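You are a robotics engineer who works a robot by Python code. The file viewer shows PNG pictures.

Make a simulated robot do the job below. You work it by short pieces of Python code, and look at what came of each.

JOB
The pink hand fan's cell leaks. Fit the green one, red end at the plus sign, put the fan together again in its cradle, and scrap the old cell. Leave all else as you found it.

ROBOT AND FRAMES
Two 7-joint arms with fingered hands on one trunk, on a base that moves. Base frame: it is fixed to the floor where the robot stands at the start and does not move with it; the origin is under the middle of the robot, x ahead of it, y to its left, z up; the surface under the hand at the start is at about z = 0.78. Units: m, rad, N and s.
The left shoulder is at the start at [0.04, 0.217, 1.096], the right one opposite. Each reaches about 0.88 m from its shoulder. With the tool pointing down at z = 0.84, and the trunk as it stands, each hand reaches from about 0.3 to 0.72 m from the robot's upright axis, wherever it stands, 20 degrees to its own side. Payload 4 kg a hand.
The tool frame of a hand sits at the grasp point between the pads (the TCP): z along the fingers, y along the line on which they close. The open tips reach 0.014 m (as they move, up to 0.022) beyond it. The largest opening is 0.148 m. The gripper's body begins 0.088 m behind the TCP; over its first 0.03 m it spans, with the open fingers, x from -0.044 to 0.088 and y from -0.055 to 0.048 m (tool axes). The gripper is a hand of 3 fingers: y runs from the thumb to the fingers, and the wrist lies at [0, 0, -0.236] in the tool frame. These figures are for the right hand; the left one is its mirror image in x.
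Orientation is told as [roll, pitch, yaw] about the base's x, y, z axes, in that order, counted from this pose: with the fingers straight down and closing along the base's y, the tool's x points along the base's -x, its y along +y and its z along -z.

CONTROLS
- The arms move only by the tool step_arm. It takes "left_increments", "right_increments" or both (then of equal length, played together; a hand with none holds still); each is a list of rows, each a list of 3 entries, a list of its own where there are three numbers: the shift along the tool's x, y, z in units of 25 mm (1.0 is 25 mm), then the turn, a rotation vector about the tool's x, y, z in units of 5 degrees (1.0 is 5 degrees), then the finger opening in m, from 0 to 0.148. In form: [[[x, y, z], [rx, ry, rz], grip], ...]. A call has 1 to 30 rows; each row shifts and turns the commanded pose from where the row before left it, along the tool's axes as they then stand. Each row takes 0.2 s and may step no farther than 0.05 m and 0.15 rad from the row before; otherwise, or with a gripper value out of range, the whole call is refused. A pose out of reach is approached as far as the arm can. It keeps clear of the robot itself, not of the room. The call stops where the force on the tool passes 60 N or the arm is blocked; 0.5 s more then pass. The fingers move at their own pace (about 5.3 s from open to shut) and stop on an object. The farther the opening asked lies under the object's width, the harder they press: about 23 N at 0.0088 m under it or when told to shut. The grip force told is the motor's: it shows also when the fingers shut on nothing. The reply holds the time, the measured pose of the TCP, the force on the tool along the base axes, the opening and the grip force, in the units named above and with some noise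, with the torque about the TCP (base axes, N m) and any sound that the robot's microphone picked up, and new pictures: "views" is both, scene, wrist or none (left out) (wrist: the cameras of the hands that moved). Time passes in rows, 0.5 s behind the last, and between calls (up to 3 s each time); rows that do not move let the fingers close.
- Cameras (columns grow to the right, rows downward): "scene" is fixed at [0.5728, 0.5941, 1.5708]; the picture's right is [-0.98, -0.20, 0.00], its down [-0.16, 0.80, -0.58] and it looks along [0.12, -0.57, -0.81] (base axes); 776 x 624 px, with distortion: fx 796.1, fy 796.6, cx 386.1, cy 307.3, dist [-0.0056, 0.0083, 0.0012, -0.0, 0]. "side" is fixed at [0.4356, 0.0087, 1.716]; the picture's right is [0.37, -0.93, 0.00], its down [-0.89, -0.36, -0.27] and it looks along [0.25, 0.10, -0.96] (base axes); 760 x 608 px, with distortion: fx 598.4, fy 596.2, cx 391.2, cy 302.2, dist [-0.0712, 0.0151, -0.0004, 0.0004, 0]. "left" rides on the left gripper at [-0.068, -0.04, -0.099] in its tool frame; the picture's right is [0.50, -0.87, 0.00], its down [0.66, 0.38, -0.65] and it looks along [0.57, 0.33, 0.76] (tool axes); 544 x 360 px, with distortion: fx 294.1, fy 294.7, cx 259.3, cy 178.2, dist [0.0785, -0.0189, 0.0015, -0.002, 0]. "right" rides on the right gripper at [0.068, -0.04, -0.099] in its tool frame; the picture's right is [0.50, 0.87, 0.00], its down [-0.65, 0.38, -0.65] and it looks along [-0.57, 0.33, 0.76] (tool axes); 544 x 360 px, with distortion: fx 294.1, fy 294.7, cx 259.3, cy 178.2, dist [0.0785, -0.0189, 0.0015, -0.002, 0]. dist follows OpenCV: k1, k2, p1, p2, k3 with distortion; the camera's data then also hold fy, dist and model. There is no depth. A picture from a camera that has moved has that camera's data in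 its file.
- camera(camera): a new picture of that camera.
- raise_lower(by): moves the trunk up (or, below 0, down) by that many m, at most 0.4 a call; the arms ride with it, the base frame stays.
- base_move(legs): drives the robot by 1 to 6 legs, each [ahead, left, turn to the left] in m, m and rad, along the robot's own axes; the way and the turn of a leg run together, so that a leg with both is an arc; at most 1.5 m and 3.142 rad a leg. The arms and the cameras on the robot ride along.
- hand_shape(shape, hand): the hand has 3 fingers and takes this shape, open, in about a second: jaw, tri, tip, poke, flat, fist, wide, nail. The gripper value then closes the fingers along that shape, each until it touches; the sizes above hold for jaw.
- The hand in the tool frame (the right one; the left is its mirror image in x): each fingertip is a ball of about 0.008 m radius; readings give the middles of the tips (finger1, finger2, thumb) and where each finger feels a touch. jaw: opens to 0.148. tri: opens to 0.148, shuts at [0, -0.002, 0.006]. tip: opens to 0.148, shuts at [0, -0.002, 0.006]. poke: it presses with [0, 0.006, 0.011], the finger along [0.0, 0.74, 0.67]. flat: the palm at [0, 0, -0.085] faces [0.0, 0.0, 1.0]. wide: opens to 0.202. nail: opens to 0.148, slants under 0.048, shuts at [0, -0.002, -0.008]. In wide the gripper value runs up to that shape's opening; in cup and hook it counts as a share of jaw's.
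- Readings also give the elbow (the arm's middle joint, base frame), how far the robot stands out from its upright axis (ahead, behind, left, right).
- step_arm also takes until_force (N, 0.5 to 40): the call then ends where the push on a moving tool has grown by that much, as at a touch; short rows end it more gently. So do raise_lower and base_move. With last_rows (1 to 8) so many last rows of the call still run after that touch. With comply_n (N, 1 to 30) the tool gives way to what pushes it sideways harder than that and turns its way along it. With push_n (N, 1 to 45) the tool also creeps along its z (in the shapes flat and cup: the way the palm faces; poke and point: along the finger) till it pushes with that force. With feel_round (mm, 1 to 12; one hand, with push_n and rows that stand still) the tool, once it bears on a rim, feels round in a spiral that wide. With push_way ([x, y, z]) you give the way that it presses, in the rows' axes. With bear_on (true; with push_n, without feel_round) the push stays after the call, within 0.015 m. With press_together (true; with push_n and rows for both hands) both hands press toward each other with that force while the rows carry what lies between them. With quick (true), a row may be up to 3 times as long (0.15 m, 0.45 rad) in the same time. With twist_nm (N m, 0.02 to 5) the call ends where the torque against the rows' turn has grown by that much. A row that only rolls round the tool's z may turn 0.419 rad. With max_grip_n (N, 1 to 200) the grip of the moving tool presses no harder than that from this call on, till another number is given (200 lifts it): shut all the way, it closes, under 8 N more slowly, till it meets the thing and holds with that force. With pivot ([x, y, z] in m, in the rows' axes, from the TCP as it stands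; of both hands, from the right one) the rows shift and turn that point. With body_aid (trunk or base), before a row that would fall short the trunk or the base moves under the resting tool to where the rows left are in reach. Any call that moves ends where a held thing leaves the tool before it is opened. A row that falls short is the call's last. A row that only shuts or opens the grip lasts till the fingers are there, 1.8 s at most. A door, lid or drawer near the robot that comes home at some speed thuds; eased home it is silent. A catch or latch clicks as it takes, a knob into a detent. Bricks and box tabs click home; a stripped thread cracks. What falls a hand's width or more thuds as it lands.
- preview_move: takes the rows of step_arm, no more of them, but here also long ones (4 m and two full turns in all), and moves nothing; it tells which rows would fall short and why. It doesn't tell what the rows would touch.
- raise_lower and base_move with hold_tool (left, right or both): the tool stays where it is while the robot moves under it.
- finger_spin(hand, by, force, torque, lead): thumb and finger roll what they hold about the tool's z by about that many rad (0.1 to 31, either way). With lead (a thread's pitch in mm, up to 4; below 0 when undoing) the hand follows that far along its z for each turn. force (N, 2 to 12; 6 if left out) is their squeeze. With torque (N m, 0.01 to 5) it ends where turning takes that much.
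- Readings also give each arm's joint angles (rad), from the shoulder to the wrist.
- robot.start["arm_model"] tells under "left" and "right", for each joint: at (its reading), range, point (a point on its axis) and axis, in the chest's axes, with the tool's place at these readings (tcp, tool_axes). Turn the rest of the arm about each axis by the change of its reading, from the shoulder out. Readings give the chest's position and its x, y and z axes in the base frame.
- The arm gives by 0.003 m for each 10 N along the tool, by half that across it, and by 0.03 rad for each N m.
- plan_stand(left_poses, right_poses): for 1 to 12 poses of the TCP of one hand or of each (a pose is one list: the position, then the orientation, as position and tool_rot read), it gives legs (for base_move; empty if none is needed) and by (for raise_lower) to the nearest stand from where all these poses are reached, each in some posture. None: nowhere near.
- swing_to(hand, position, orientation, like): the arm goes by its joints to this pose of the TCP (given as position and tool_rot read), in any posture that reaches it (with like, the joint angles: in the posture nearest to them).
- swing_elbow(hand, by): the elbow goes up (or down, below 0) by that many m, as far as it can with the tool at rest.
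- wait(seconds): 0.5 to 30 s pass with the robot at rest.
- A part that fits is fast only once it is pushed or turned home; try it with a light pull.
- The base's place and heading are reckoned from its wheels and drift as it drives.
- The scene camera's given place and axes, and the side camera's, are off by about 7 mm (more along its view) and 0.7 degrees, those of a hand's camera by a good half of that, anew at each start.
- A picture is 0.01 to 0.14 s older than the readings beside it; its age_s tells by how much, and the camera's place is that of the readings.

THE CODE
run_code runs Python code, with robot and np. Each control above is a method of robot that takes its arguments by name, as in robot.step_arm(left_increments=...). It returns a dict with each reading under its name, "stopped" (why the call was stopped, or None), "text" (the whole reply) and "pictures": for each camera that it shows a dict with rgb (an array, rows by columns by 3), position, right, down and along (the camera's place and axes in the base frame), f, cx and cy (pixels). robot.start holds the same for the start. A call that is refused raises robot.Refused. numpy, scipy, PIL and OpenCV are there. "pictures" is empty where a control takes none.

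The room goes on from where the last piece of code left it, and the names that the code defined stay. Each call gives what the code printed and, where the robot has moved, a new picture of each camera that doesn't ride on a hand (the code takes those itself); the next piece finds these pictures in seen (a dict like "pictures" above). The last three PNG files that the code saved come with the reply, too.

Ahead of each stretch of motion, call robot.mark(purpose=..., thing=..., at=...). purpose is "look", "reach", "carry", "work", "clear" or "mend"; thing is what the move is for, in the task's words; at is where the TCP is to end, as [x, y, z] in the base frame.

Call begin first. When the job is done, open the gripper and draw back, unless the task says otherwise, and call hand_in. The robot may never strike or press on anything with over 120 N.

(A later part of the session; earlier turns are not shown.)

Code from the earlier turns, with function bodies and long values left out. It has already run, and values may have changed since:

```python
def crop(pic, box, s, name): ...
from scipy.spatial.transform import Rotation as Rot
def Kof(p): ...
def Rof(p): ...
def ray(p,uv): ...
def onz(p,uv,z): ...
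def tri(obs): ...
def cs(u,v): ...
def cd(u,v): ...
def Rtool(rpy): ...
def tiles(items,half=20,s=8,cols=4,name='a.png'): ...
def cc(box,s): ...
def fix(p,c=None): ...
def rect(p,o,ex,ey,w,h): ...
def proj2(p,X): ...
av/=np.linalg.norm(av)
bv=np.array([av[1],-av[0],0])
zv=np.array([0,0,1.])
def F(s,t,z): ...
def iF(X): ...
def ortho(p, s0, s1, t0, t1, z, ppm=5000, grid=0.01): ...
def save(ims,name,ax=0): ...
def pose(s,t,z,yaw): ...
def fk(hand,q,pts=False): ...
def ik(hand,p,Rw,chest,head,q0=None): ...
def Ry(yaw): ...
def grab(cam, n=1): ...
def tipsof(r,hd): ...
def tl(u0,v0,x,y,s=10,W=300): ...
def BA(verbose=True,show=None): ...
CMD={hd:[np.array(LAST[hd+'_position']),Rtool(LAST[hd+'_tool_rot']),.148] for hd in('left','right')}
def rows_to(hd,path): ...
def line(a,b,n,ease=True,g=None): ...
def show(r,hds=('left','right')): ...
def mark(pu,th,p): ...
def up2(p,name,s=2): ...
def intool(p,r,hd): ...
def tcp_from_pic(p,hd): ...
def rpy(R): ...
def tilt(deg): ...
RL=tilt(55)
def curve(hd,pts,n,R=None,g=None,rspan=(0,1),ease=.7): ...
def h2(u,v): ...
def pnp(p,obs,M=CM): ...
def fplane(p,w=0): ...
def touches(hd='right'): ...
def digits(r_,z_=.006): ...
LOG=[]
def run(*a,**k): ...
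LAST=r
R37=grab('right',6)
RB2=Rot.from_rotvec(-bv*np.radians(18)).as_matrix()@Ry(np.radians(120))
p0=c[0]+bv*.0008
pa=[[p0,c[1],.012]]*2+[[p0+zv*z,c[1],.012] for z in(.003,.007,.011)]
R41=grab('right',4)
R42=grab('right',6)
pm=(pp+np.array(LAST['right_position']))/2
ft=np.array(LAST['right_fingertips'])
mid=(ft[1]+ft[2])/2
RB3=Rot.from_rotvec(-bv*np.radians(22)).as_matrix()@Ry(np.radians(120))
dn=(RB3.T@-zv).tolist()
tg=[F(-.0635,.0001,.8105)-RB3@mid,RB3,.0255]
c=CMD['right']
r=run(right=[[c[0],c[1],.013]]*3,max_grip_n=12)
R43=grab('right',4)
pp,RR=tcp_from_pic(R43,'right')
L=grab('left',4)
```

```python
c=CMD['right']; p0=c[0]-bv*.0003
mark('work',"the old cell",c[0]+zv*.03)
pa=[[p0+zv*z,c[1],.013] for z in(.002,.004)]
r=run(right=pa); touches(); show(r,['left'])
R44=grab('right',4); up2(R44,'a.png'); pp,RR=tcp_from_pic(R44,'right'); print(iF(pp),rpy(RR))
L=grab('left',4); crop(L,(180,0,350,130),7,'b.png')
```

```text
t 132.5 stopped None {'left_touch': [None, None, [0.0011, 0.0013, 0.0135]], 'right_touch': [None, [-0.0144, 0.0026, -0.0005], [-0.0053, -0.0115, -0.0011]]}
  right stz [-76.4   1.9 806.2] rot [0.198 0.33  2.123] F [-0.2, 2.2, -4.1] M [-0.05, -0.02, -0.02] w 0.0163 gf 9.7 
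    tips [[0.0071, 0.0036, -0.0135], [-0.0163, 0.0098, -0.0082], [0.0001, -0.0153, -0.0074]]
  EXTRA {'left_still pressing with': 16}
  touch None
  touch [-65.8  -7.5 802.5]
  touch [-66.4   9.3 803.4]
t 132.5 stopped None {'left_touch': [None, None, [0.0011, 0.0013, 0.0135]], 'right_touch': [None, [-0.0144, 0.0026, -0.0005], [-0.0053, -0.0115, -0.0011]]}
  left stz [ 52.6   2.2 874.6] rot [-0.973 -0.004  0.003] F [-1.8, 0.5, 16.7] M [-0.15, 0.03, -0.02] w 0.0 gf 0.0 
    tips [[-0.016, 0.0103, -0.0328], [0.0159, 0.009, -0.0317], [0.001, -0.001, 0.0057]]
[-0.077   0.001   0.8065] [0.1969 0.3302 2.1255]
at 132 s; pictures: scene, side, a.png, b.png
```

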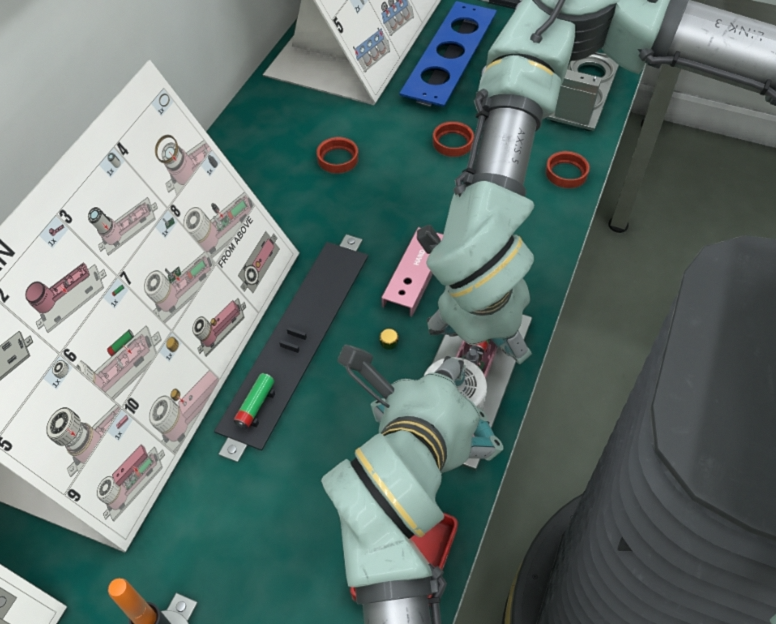

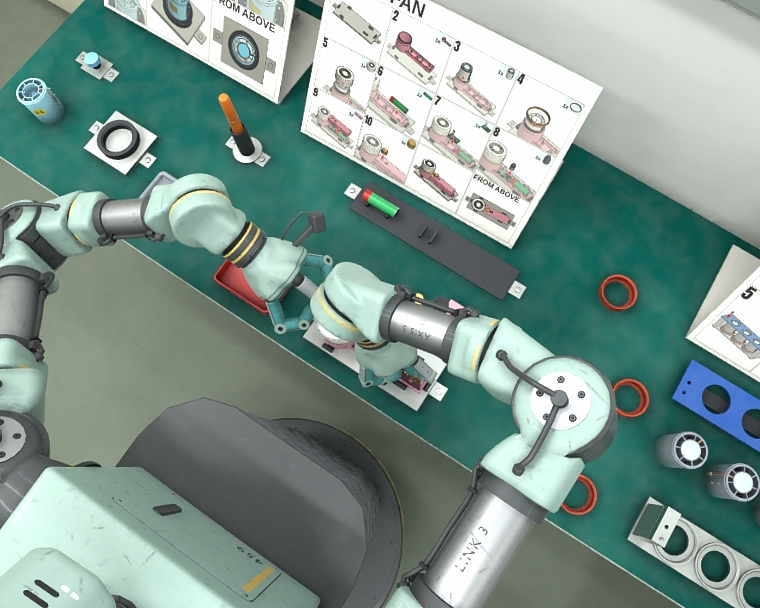

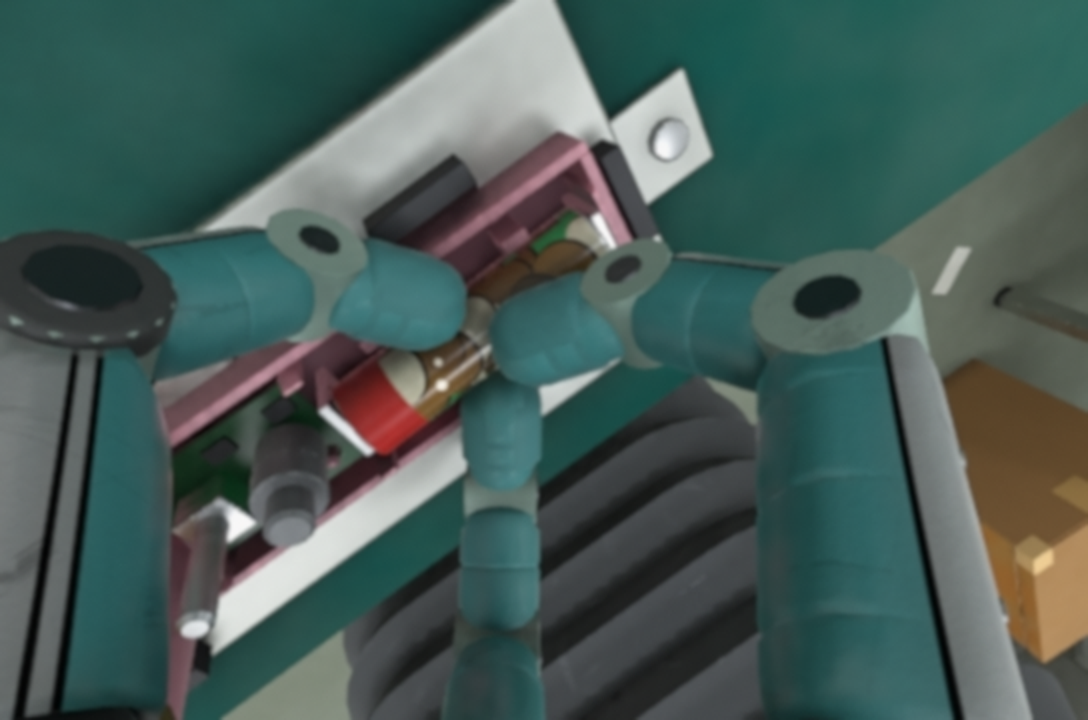

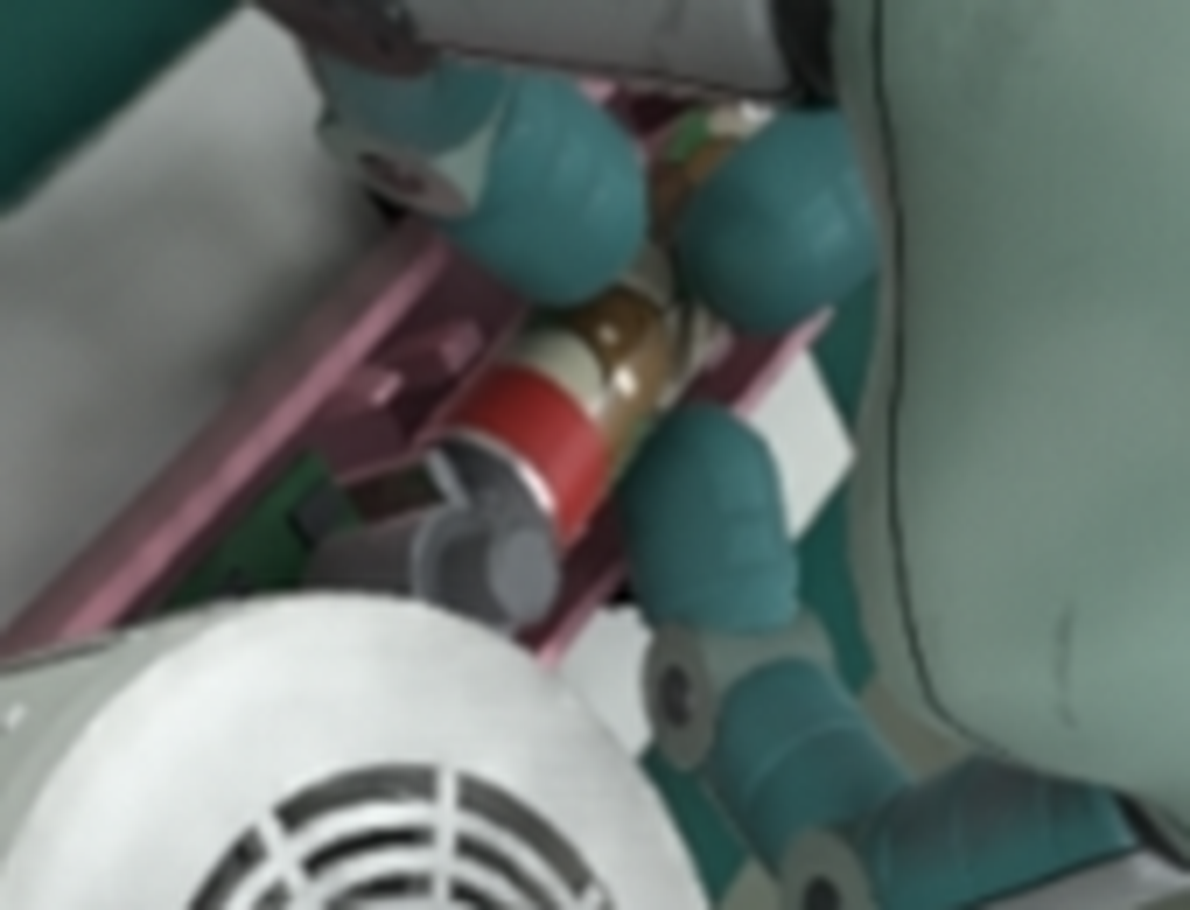

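```python
c=CMD['right']
r=run(right=[[c[0],c[1],.007]],max_grip_n=17); touches()
cl=CMD['left']
way=RL.T@(-np.cos(np.radians(20))*zv-np.sin(np.radians(20))*av)
r=run(left=[cl]*3,push_n=25,push_way=way.tolist(),bear_on=True); show(r,['right'])
c=CMD['right']
r=run(right=[[c[0]+zv*z,c[1],.007] for z in(.0015,.003)]); touches(); show(r,['left'])
R45=grab('right',4); up2(R45,'a.png'); pp,RR=tcp_from_pic(R45,'right'); print(iF(pp),rpy(RR))
L=grab('left',4); crop(L,(180,0,350,130),7,'b.png')
```

```text
t 133.3 stopped None {'left_mean force': [-1.02, -0.04, 15.94], 'left_touch': [None, None, [0.0009, 0.0014, 0.0135]], 'right_mean force': [0.8, 3.07, -4.19], 'right_touch': [None, [-0.0138, 0.0044, -0.0001], [-0.0049, -0.0111, -0.0003]]}
  right stz [-75.9   2.3 806.5] rot [0.199 0.332 2.126] F [2.5, 4.0, -3.8] M [0.0, -0.01, -0.05] w 0.0126 gf 16.9 
    tips [[-0.0003, -0.0001, -0.017], [-0.0163, 0.0098, -0.0082], [0.0001, -0.0153, -0.0074]]
  EXTRA {'left_still pressing with': 16}
  touch None
  touch [-66.8  -8.3 802.9]
  touch [-66.7   9.5 803.1]
t 134.0 stopped None {'left_mean force': [-0.92, 2.42, 21.16], 'left_touch': [None, None, [0.0006, 0.0016, 0.0139]], 'right_mean force': [2.14, 3.46, -3.63], 'right_touch': [None, [-0.0138, 0.0036, 0.0001], [-0.0051, -0.0115, 0.0007]]}
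  left stz [ 53.1   2.5 873.8] rot [-0.977 -0.008  0.003] F [-0.7, 4.4, 24.4] M [-0.22, 0.15, -0.05] w 0.0 gf 0.0 
    tips [[-0.016, 0.0103, -0.0328], [0.0159, 0.009, -0.0317], [0.0003, -0.0004, 0.0069]]
  EXTRA {'left_still pressing with': 25}
t 134.0 stopped None {'left_mean force': [-0.92, 2.42, 21.16], 'left_touch': [None, None, [0.0006, 0.0016, 0.0139]], 'right_mean force': [2.14, 3.46, -3.63], 'right_touch': [None, [-0.0138, 0.0036, 0.0001], [-0.0051, -0.0115, 0.0007]]}
  right stz [-74.6   1.2 807.1] rot [0.197 0.333 2.126] F [0.9, 2.8, -2.6] M [-0.02, -0.01, -0.05] w 0.0119 gf 13.9 
    tips [[0.0008, -0.001, -0.0165], [-0.0163, 0.0098, -0.0082], [-0.0002, -0.015, -0.0064]]
t 135.0 stopped None {'left_touch': [None, None, [0.0012, 0.0011, 0.0141]], 'right_touch': [None, [-0.0138, 0.0031, 0.0006], [-0.0053, -0.0122, 0.0014]]}
  right stz [-75.3   1.  808.3] rot [0.201 0.331 2.129] F [0.7, 5.2, -8.2] M [-0.07, 0.04, 0.0] w 0.0116 gf 12.2 
    tips [[0.0022, 0.0, -0.0152], [-0.016, 0.0083, -0.0074], [-0.0002, -0.015, -0.0064]]
  EXTRA {'left_still pressing with': 25}
  touch None
  touch [-65.9  -8.6 803.8]
  touch [-65.9   8.9 803. ]
t 135.0 stopped None {'left_touch': [None, None, [0.0012, 0.0011, 0.0141]], 'right_touch': [None, [-0.0138, 0.0031, 0.0006], [-0.0053, -0.0122, 0.0014]]}
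  left stz [ 53.1   2.5 873.8] rot [-0.977 -0.007  0.003] F [-1.8, 3.5, 24.4] M [-0.23, 0.11, -0.05] w 0.0 gf 0.1 
    tips [[-0.016, 0.0103, -0.0328], [0.0159, 0.009, -0.0317], [-0.0002, 0.0002, 0.0057]]
[-0.076   0.0026  0.8085] [0.1994 0.3337 2.1291]
at 135 s; pictures: scene, side, a.png, b.png
```

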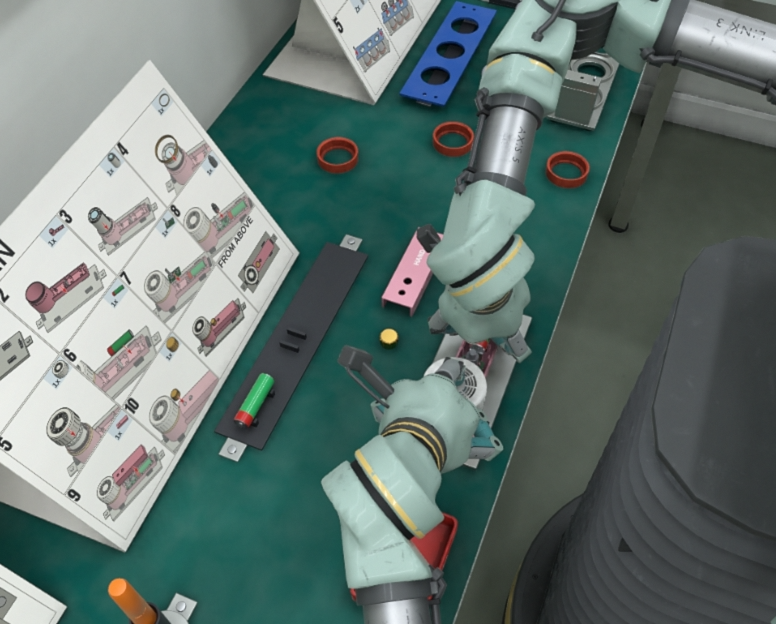

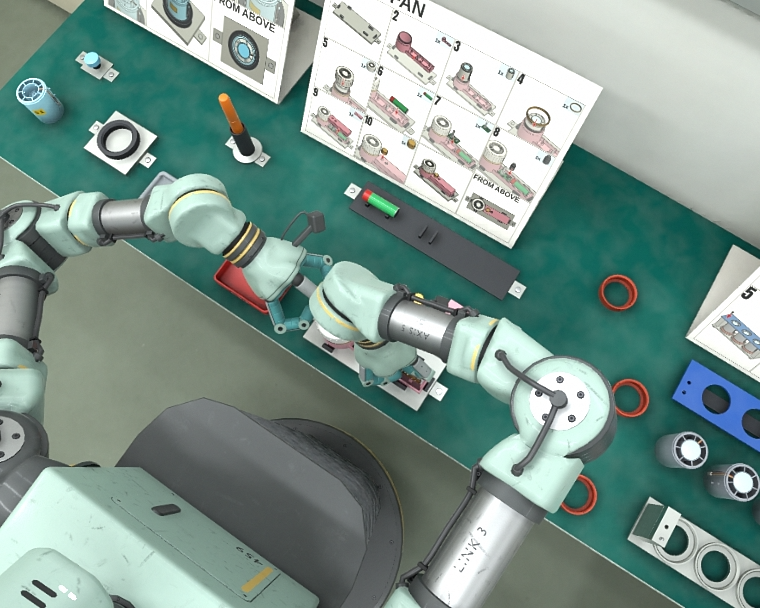

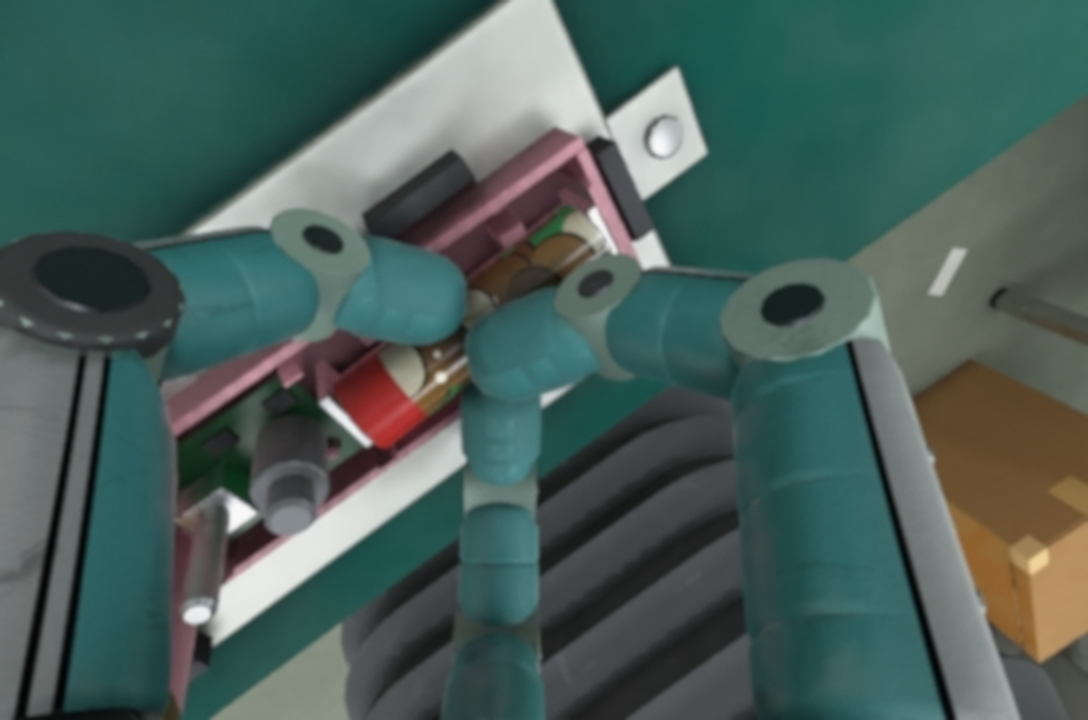

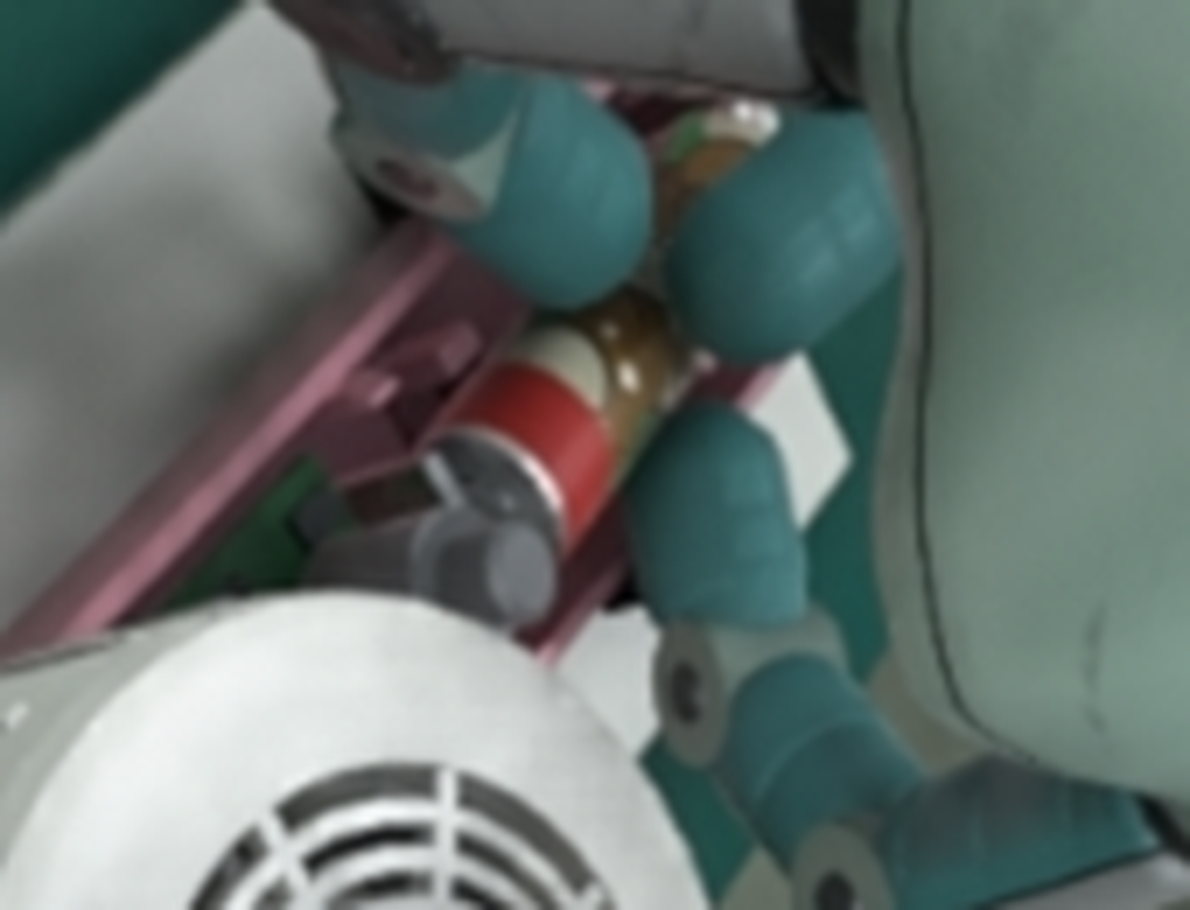

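```python
c=CMD['right']
r=run(right=[[c[0]+av*s+zv*z,c[1],.004] for s,z in((.001,0),(.002,.0005),(.002,.002))]); touches(); show(r,['left'])
R46=grab('right',4); up2(R46,'a.png'); pp,RR=tcp_from_pic(R46,'right'); print(iF(pp),rpy(RR))
L=grab('left',4); crop(L,(180,0,350,130),7,'b.png')
```

```text
t 136.2 stopped None {'left_touch': [None, None, [0.0007, 0.0012, 0.0136]], 'right_touch': [None, [-0.0135, 0.003, 0.002], [-0.0047, -0.011, 0.0017]]}
  right stz [-74.2   1.8 810.9] rot [0.2   0.333 2.126] F [0.9, 0.7, -7.1] M [-0.07, -0.01, 0.0] w 0.0076 gf 11.7 
    tips [[0.0001, 0.0, -0.0154], [-0.0164, 0.0104, -0.0056], [-0.0006, -0.0162, -0.0066]]
  EXTRA {'left_still pressing with': 25}
  touch None
  touch [-65.5  -7.5 805.2]
  touch [-66.    9.  805.7]
t 136.2 stopped None {'left_touch': [None, None, [0.0007, 0.0012, 0.0136]], 'right_touch': [None, [-0.0135, 0.003, 0.002], [-0.0047, -0.011, 0.0017]]}
  left stz [ 52.6   3.6 875.1] rot [-0.977 -0.007  0.003] F [-1.7, 3.9, 24.4] M [-0.19, 0.08, -0.03] w 0.0 gf 0.2 
    tips [[-0.016, 0.0103, -0.0328], [0.0159, 0.009, -0.0317], [-0.0002, 0.0002, 0.0057]]
[-0.076   0.0015  0.8117] [0.1985 0.3338 2.1255]
at 136 s; pictures: scene, side, a.png, b.png
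```

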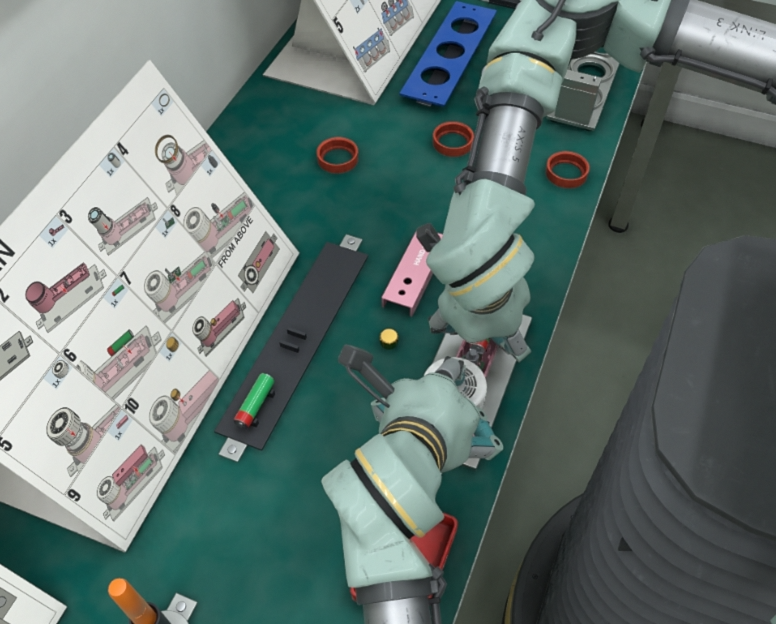

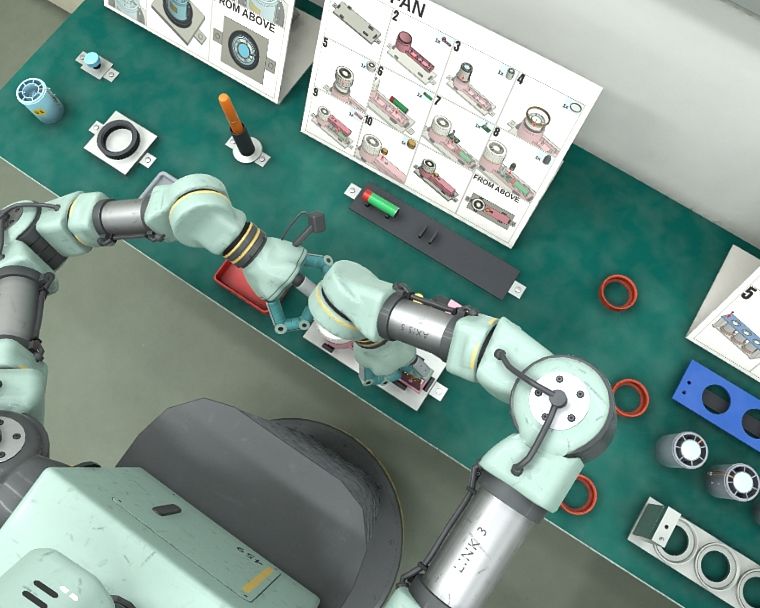

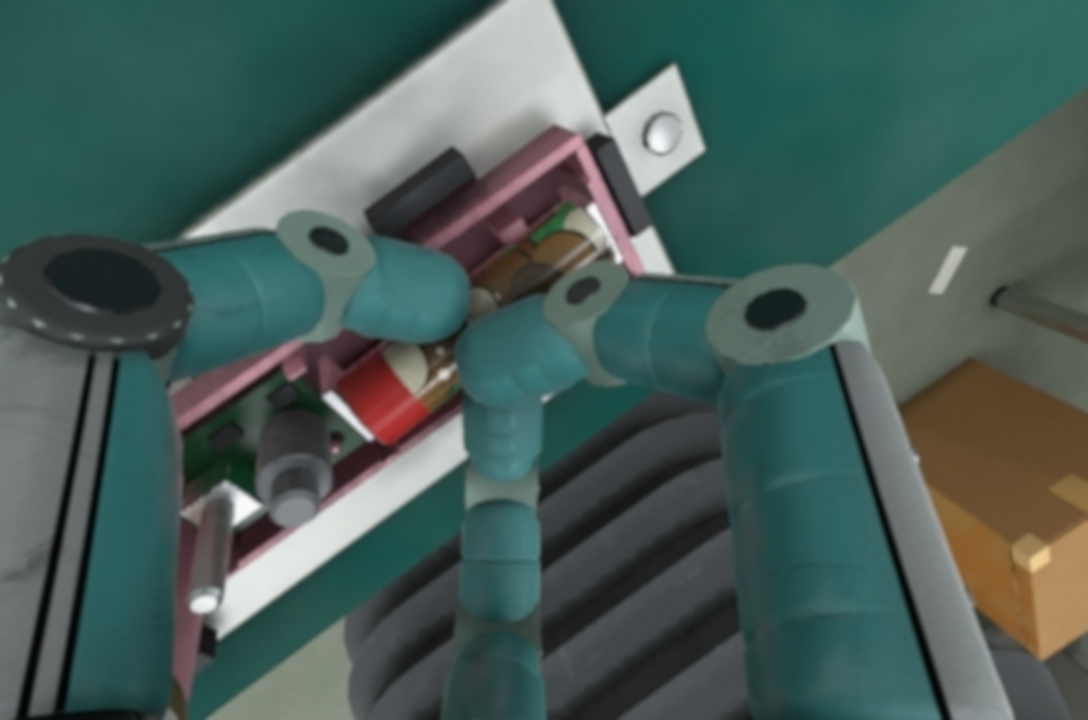

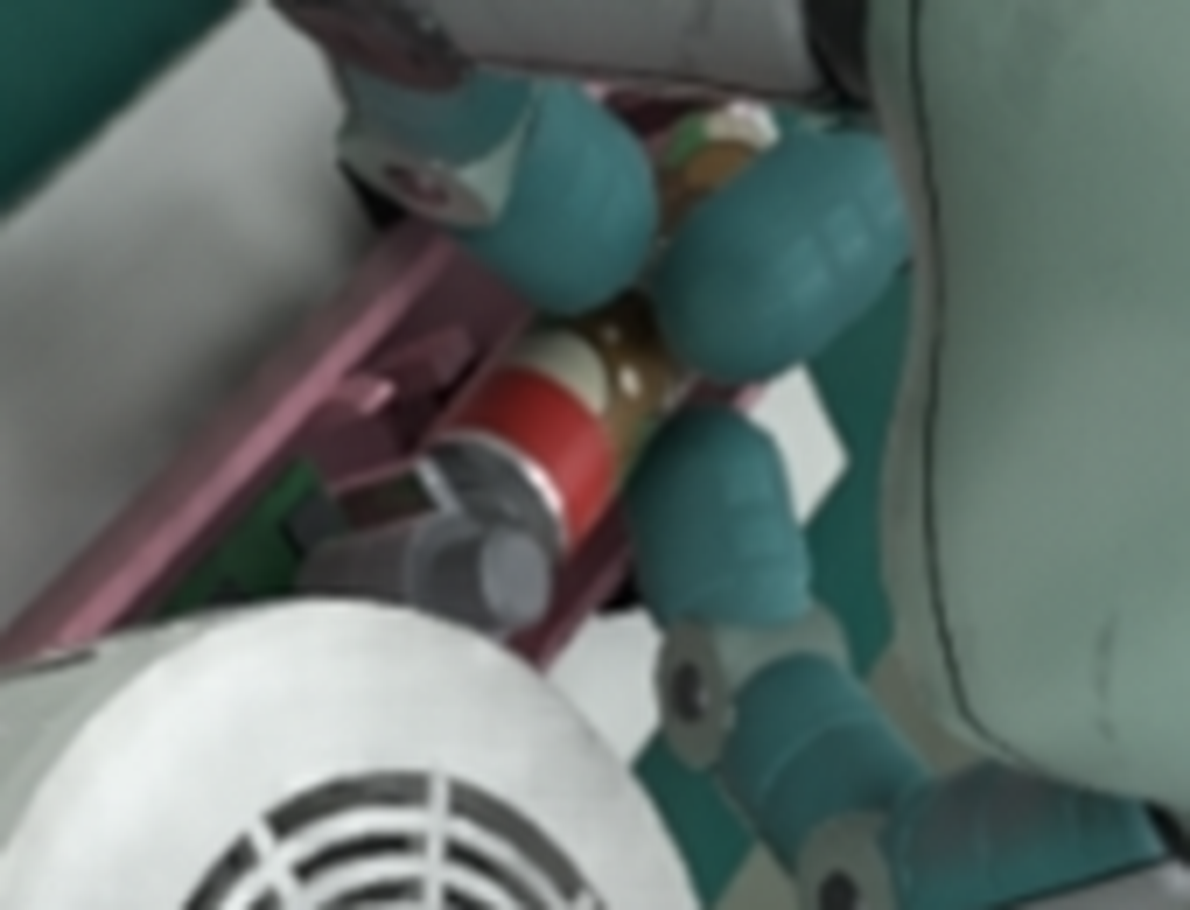

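```python
c=CMD['right']
r=run(right=[[c[0]+zv*z,c[1],.004] for z in(.0013,.0026,.004)]); touches(); show(r,['left'])
R47=grab('right',4); up2(R47,'a.png'); pp,RR=tcp_from_pic(R47,'right'); print(iF(pp),rpy(RR))
L=grab('left',4); crop(L,(180,0,350,130),7,'b.png')
```

```text
t 137.4 stopped None {'left_touch': [None, None, [0.0016, 0.0024, 0.0141]], 'right_touch': [None, [-0.0141, 0.0032, 0.002], [-0.0047, -0.0106, 0.0005]]}
  right stz [-74.2   0.4 817.1] rot [0.198 0.332 2.126] F [-0.1, -1.9, -0.8] M [-0.02, 0.0, -0.01] w 0.0099 gf 6.7 
    tips [[0.006, 0.003, -0.0118], [-0.0164, 0.0104, -0.0056], [0.0007, -0.015, -0.0077]]
  EXTRA {'left_still pressing with': 25, 'heard': 'pop'}
  touch None
  touch [-65.1  -9.4 811.2]
  touch [-65.7   7.2 813.1]
t 137.4 stopped None {'left_touch': [None, None, [0.0016, 0.0024, 0.0141]], 'right_touch': [None, [-0.0141, 0.0032, 0.002], [-0.0047, -0.0106, 0.0005]]}
  left stz [ 52.6   3.6 875. ] rot [-0.977 -0.007  0.004] F [-0.3, 3.6, 24.2] M [-0.23, 0.08, -0.02] w 0.0 gf 0.1 
    tips [[-0.016, 0.0103, -0.0328], [0.0159, 0.009, -0.0317], [-0.0002, 0.0002, 0.0057]]
[-0.0738  0.0004  0.8166] [0.1986 0.3335 2.1249]
at 137 s; pictures: scene, side, a.png, b.png
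```

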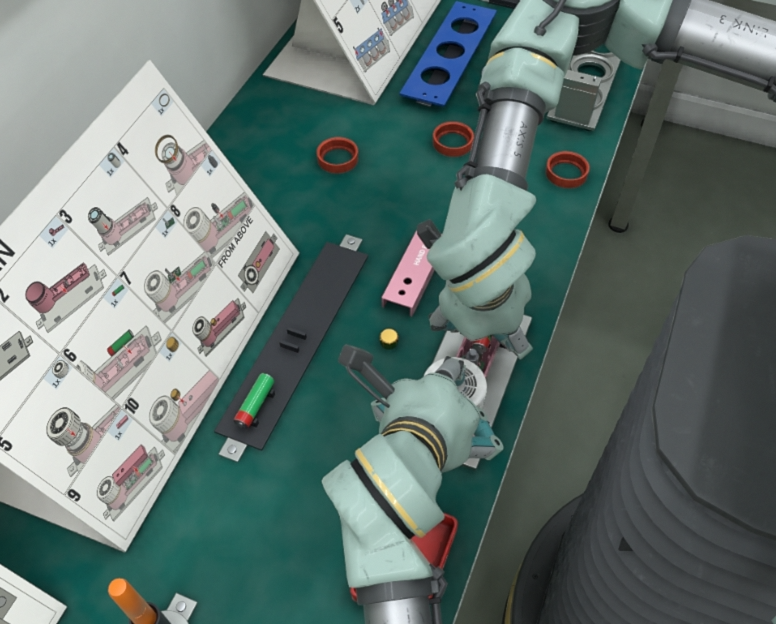

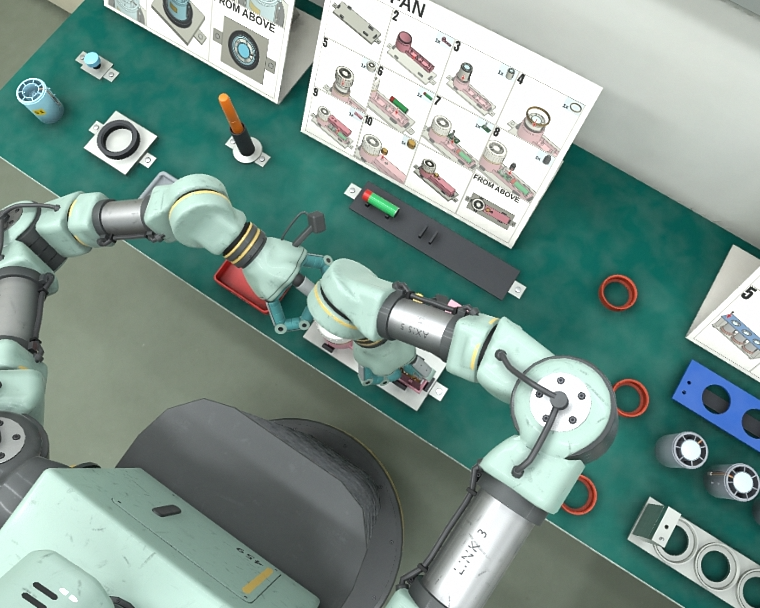

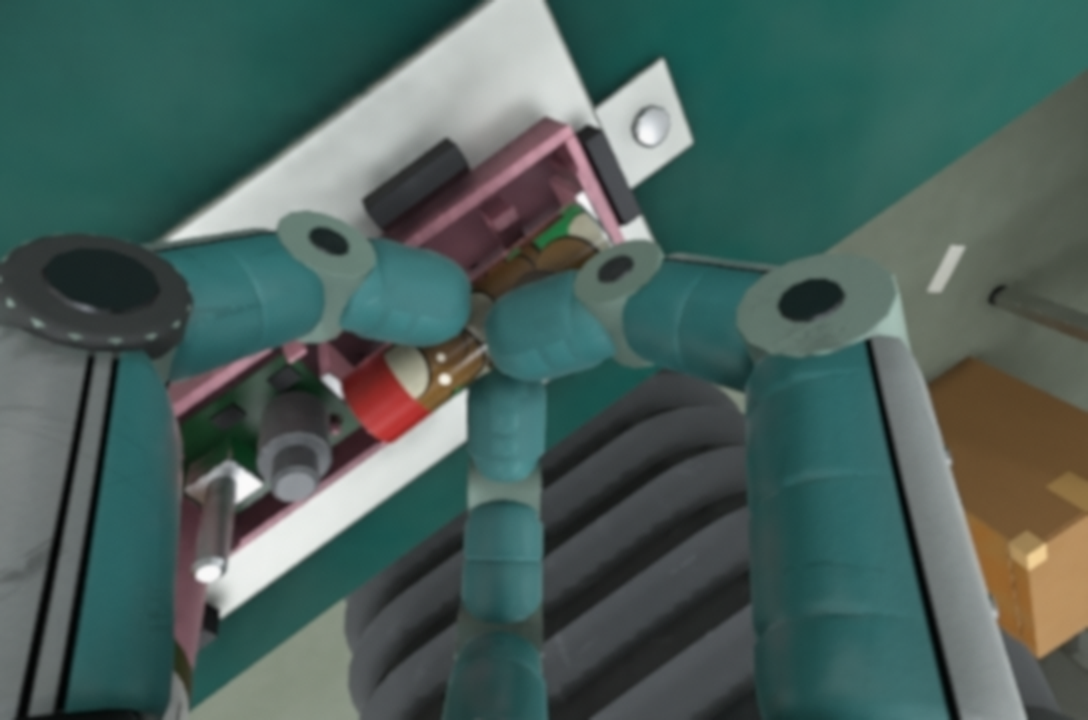

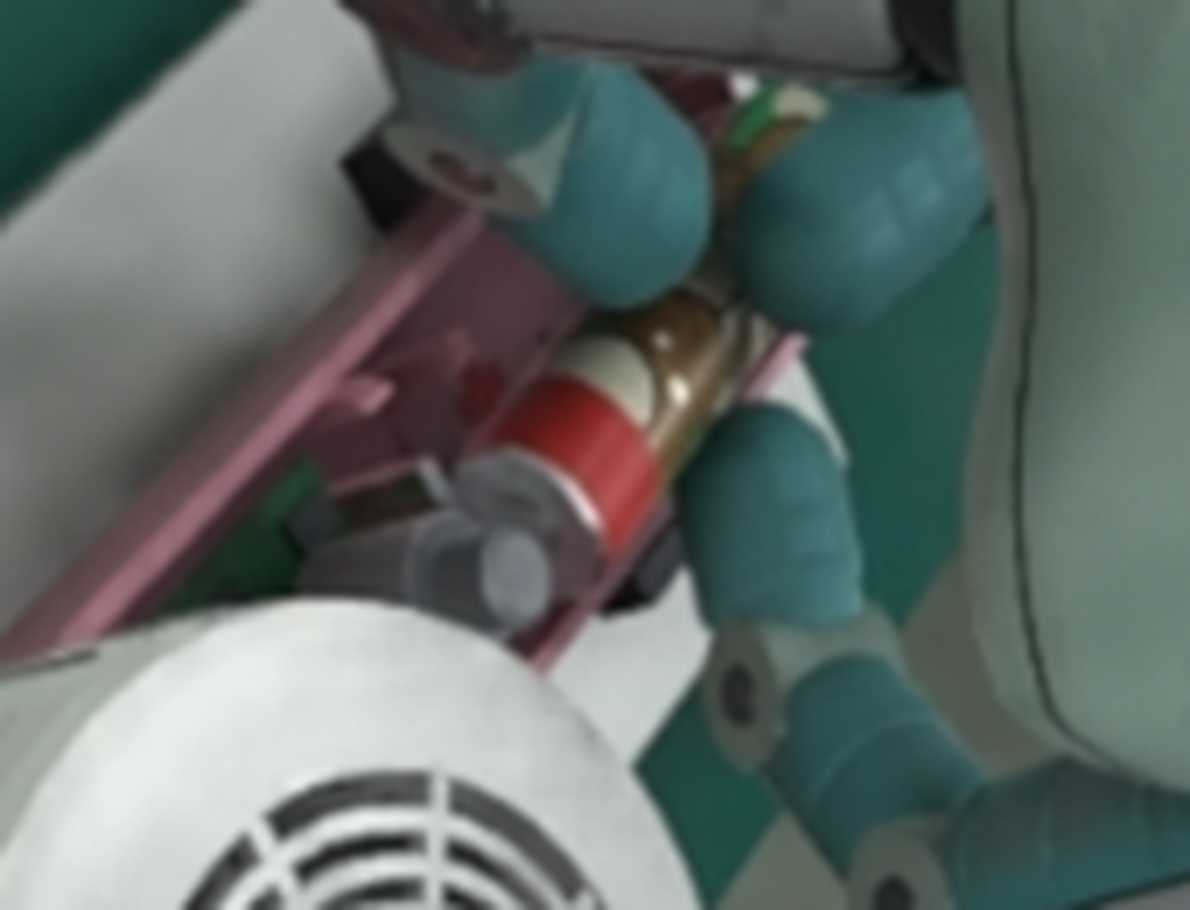

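```python
print([(r['time'],r['heard']) for r in LOG if 'heard' in r])
c=CMD['right']
mark('carry',"the old cell",F(.205,-.011,.80))
r=run(right=[[c[0]+zv*z-av*s,c[1],.004] for s,z in((.001,.002),(.001,.006),(.0015,.011),(.003,.016))]); touches()
R48=grab('right',4); up2(R48,'a.png'); pp,RR=tcp_from_pic(R48,'right'); print(iF(pp),rpy(RR))
L48=grab('left',6); crop(L48,(180,0,350,130),7,'b.png'); S=grab('scene',4); crop(S,(420,280,560,400),7,'c.png')
```

```text
[(137.4, 'pop')]
t 138.6 stopped None {'left_touch': [None, None, [0.0003, 0.0015, 0.0138]], 'right_touch': [None, [-0.014, 0.004, 0.0023], [-0.0047, -0.0105, 0.001]]}
  right stz [-77.3   1.8 832. ] rot [0.196 0.332 2.126] F [-0.1, -0.3, -0.7] M [0.03, -0.01, 0.01] w 0.0103 gf 7.6 
    tips [[0.0048, 0.0032, -0.0125], [-0.0164, 0.0104, -0.0056], [0.0007, -0.015, -0.0077]]
  EXTRA {'left_still pressing with': 25}
  touch None
  touch [-68.8  -8.6 826. ]
  touch [-69.1   8.6 827.6]
[-0.0785  0.001   0.8334] [0.1969 0.3309 2.1253]
at 139 s; pictures: scene, side, a.png, b.png, c.png
```

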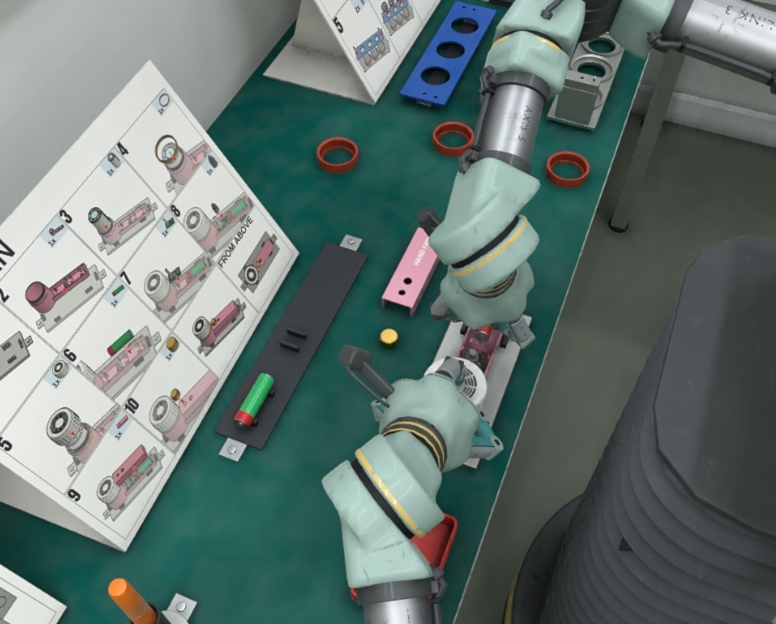

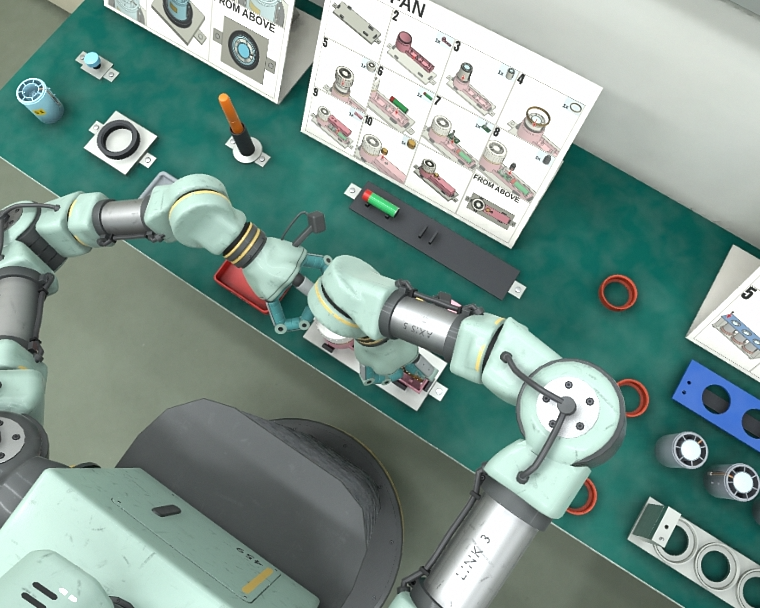

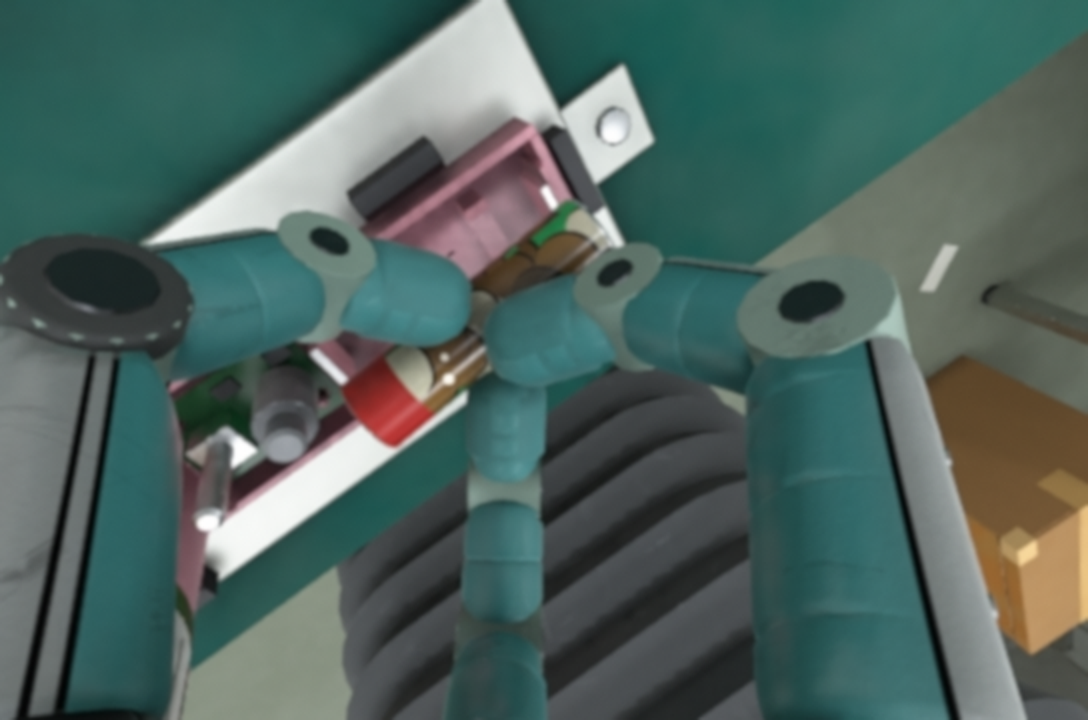

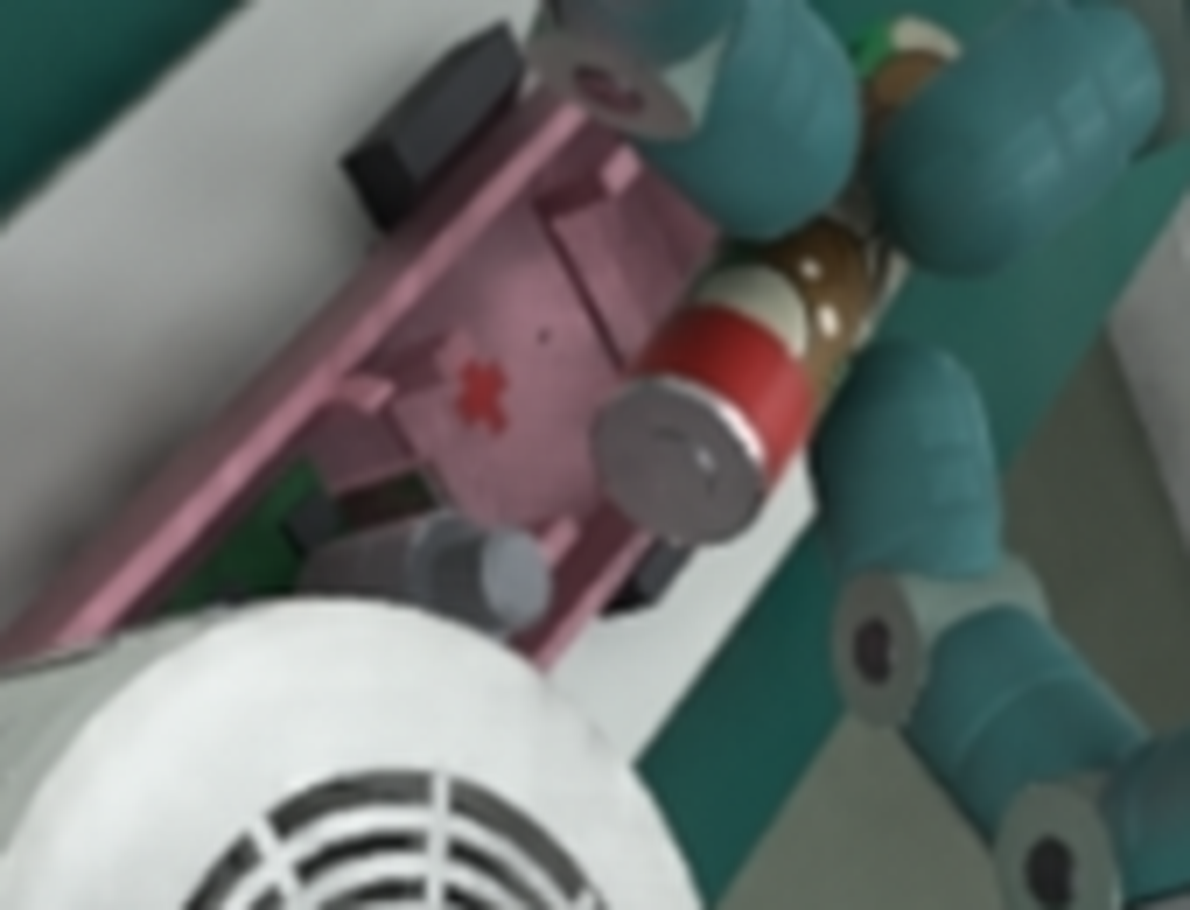

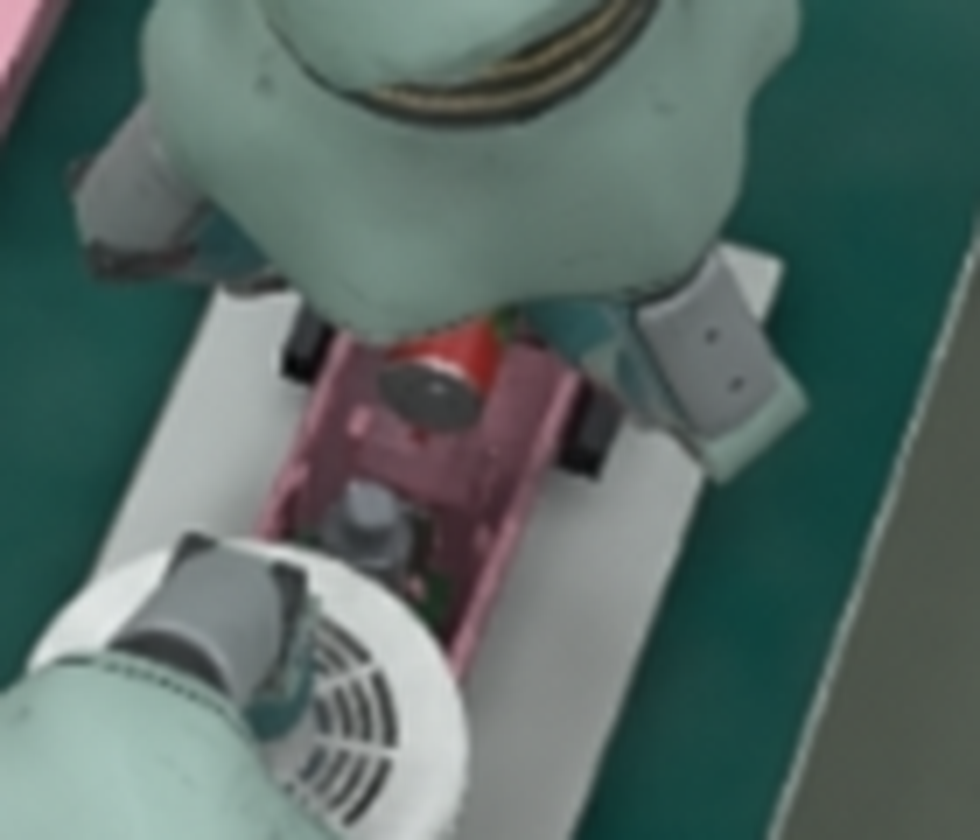

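```python
import inspect
print({k:(iF(v[0]),v[2]) for k,v in CMD.items()})
ps=grab('scene',3); pd=grab('side',3); pr=grab('right',3); pl=grab('left',3)
from PIL import Image
Image.fromarray(ps['rgb']).save('a.png'); Image.fromarray(pd['rgb']).save('b.png')
Image.fromarray(np.vstack([pr['rgb'],pl['rgb']])).resize((1088,1440),Image.LANCZOS).save('c.png')
```

```text
{'left': (array([0.0531, 0.0025, 0.8738]), 0.0), 'right': (array([-0.0772,  0.001 ,  0.8351]), 0.004)}
at 139 s; pictures: a.png, b.png, c.png
```

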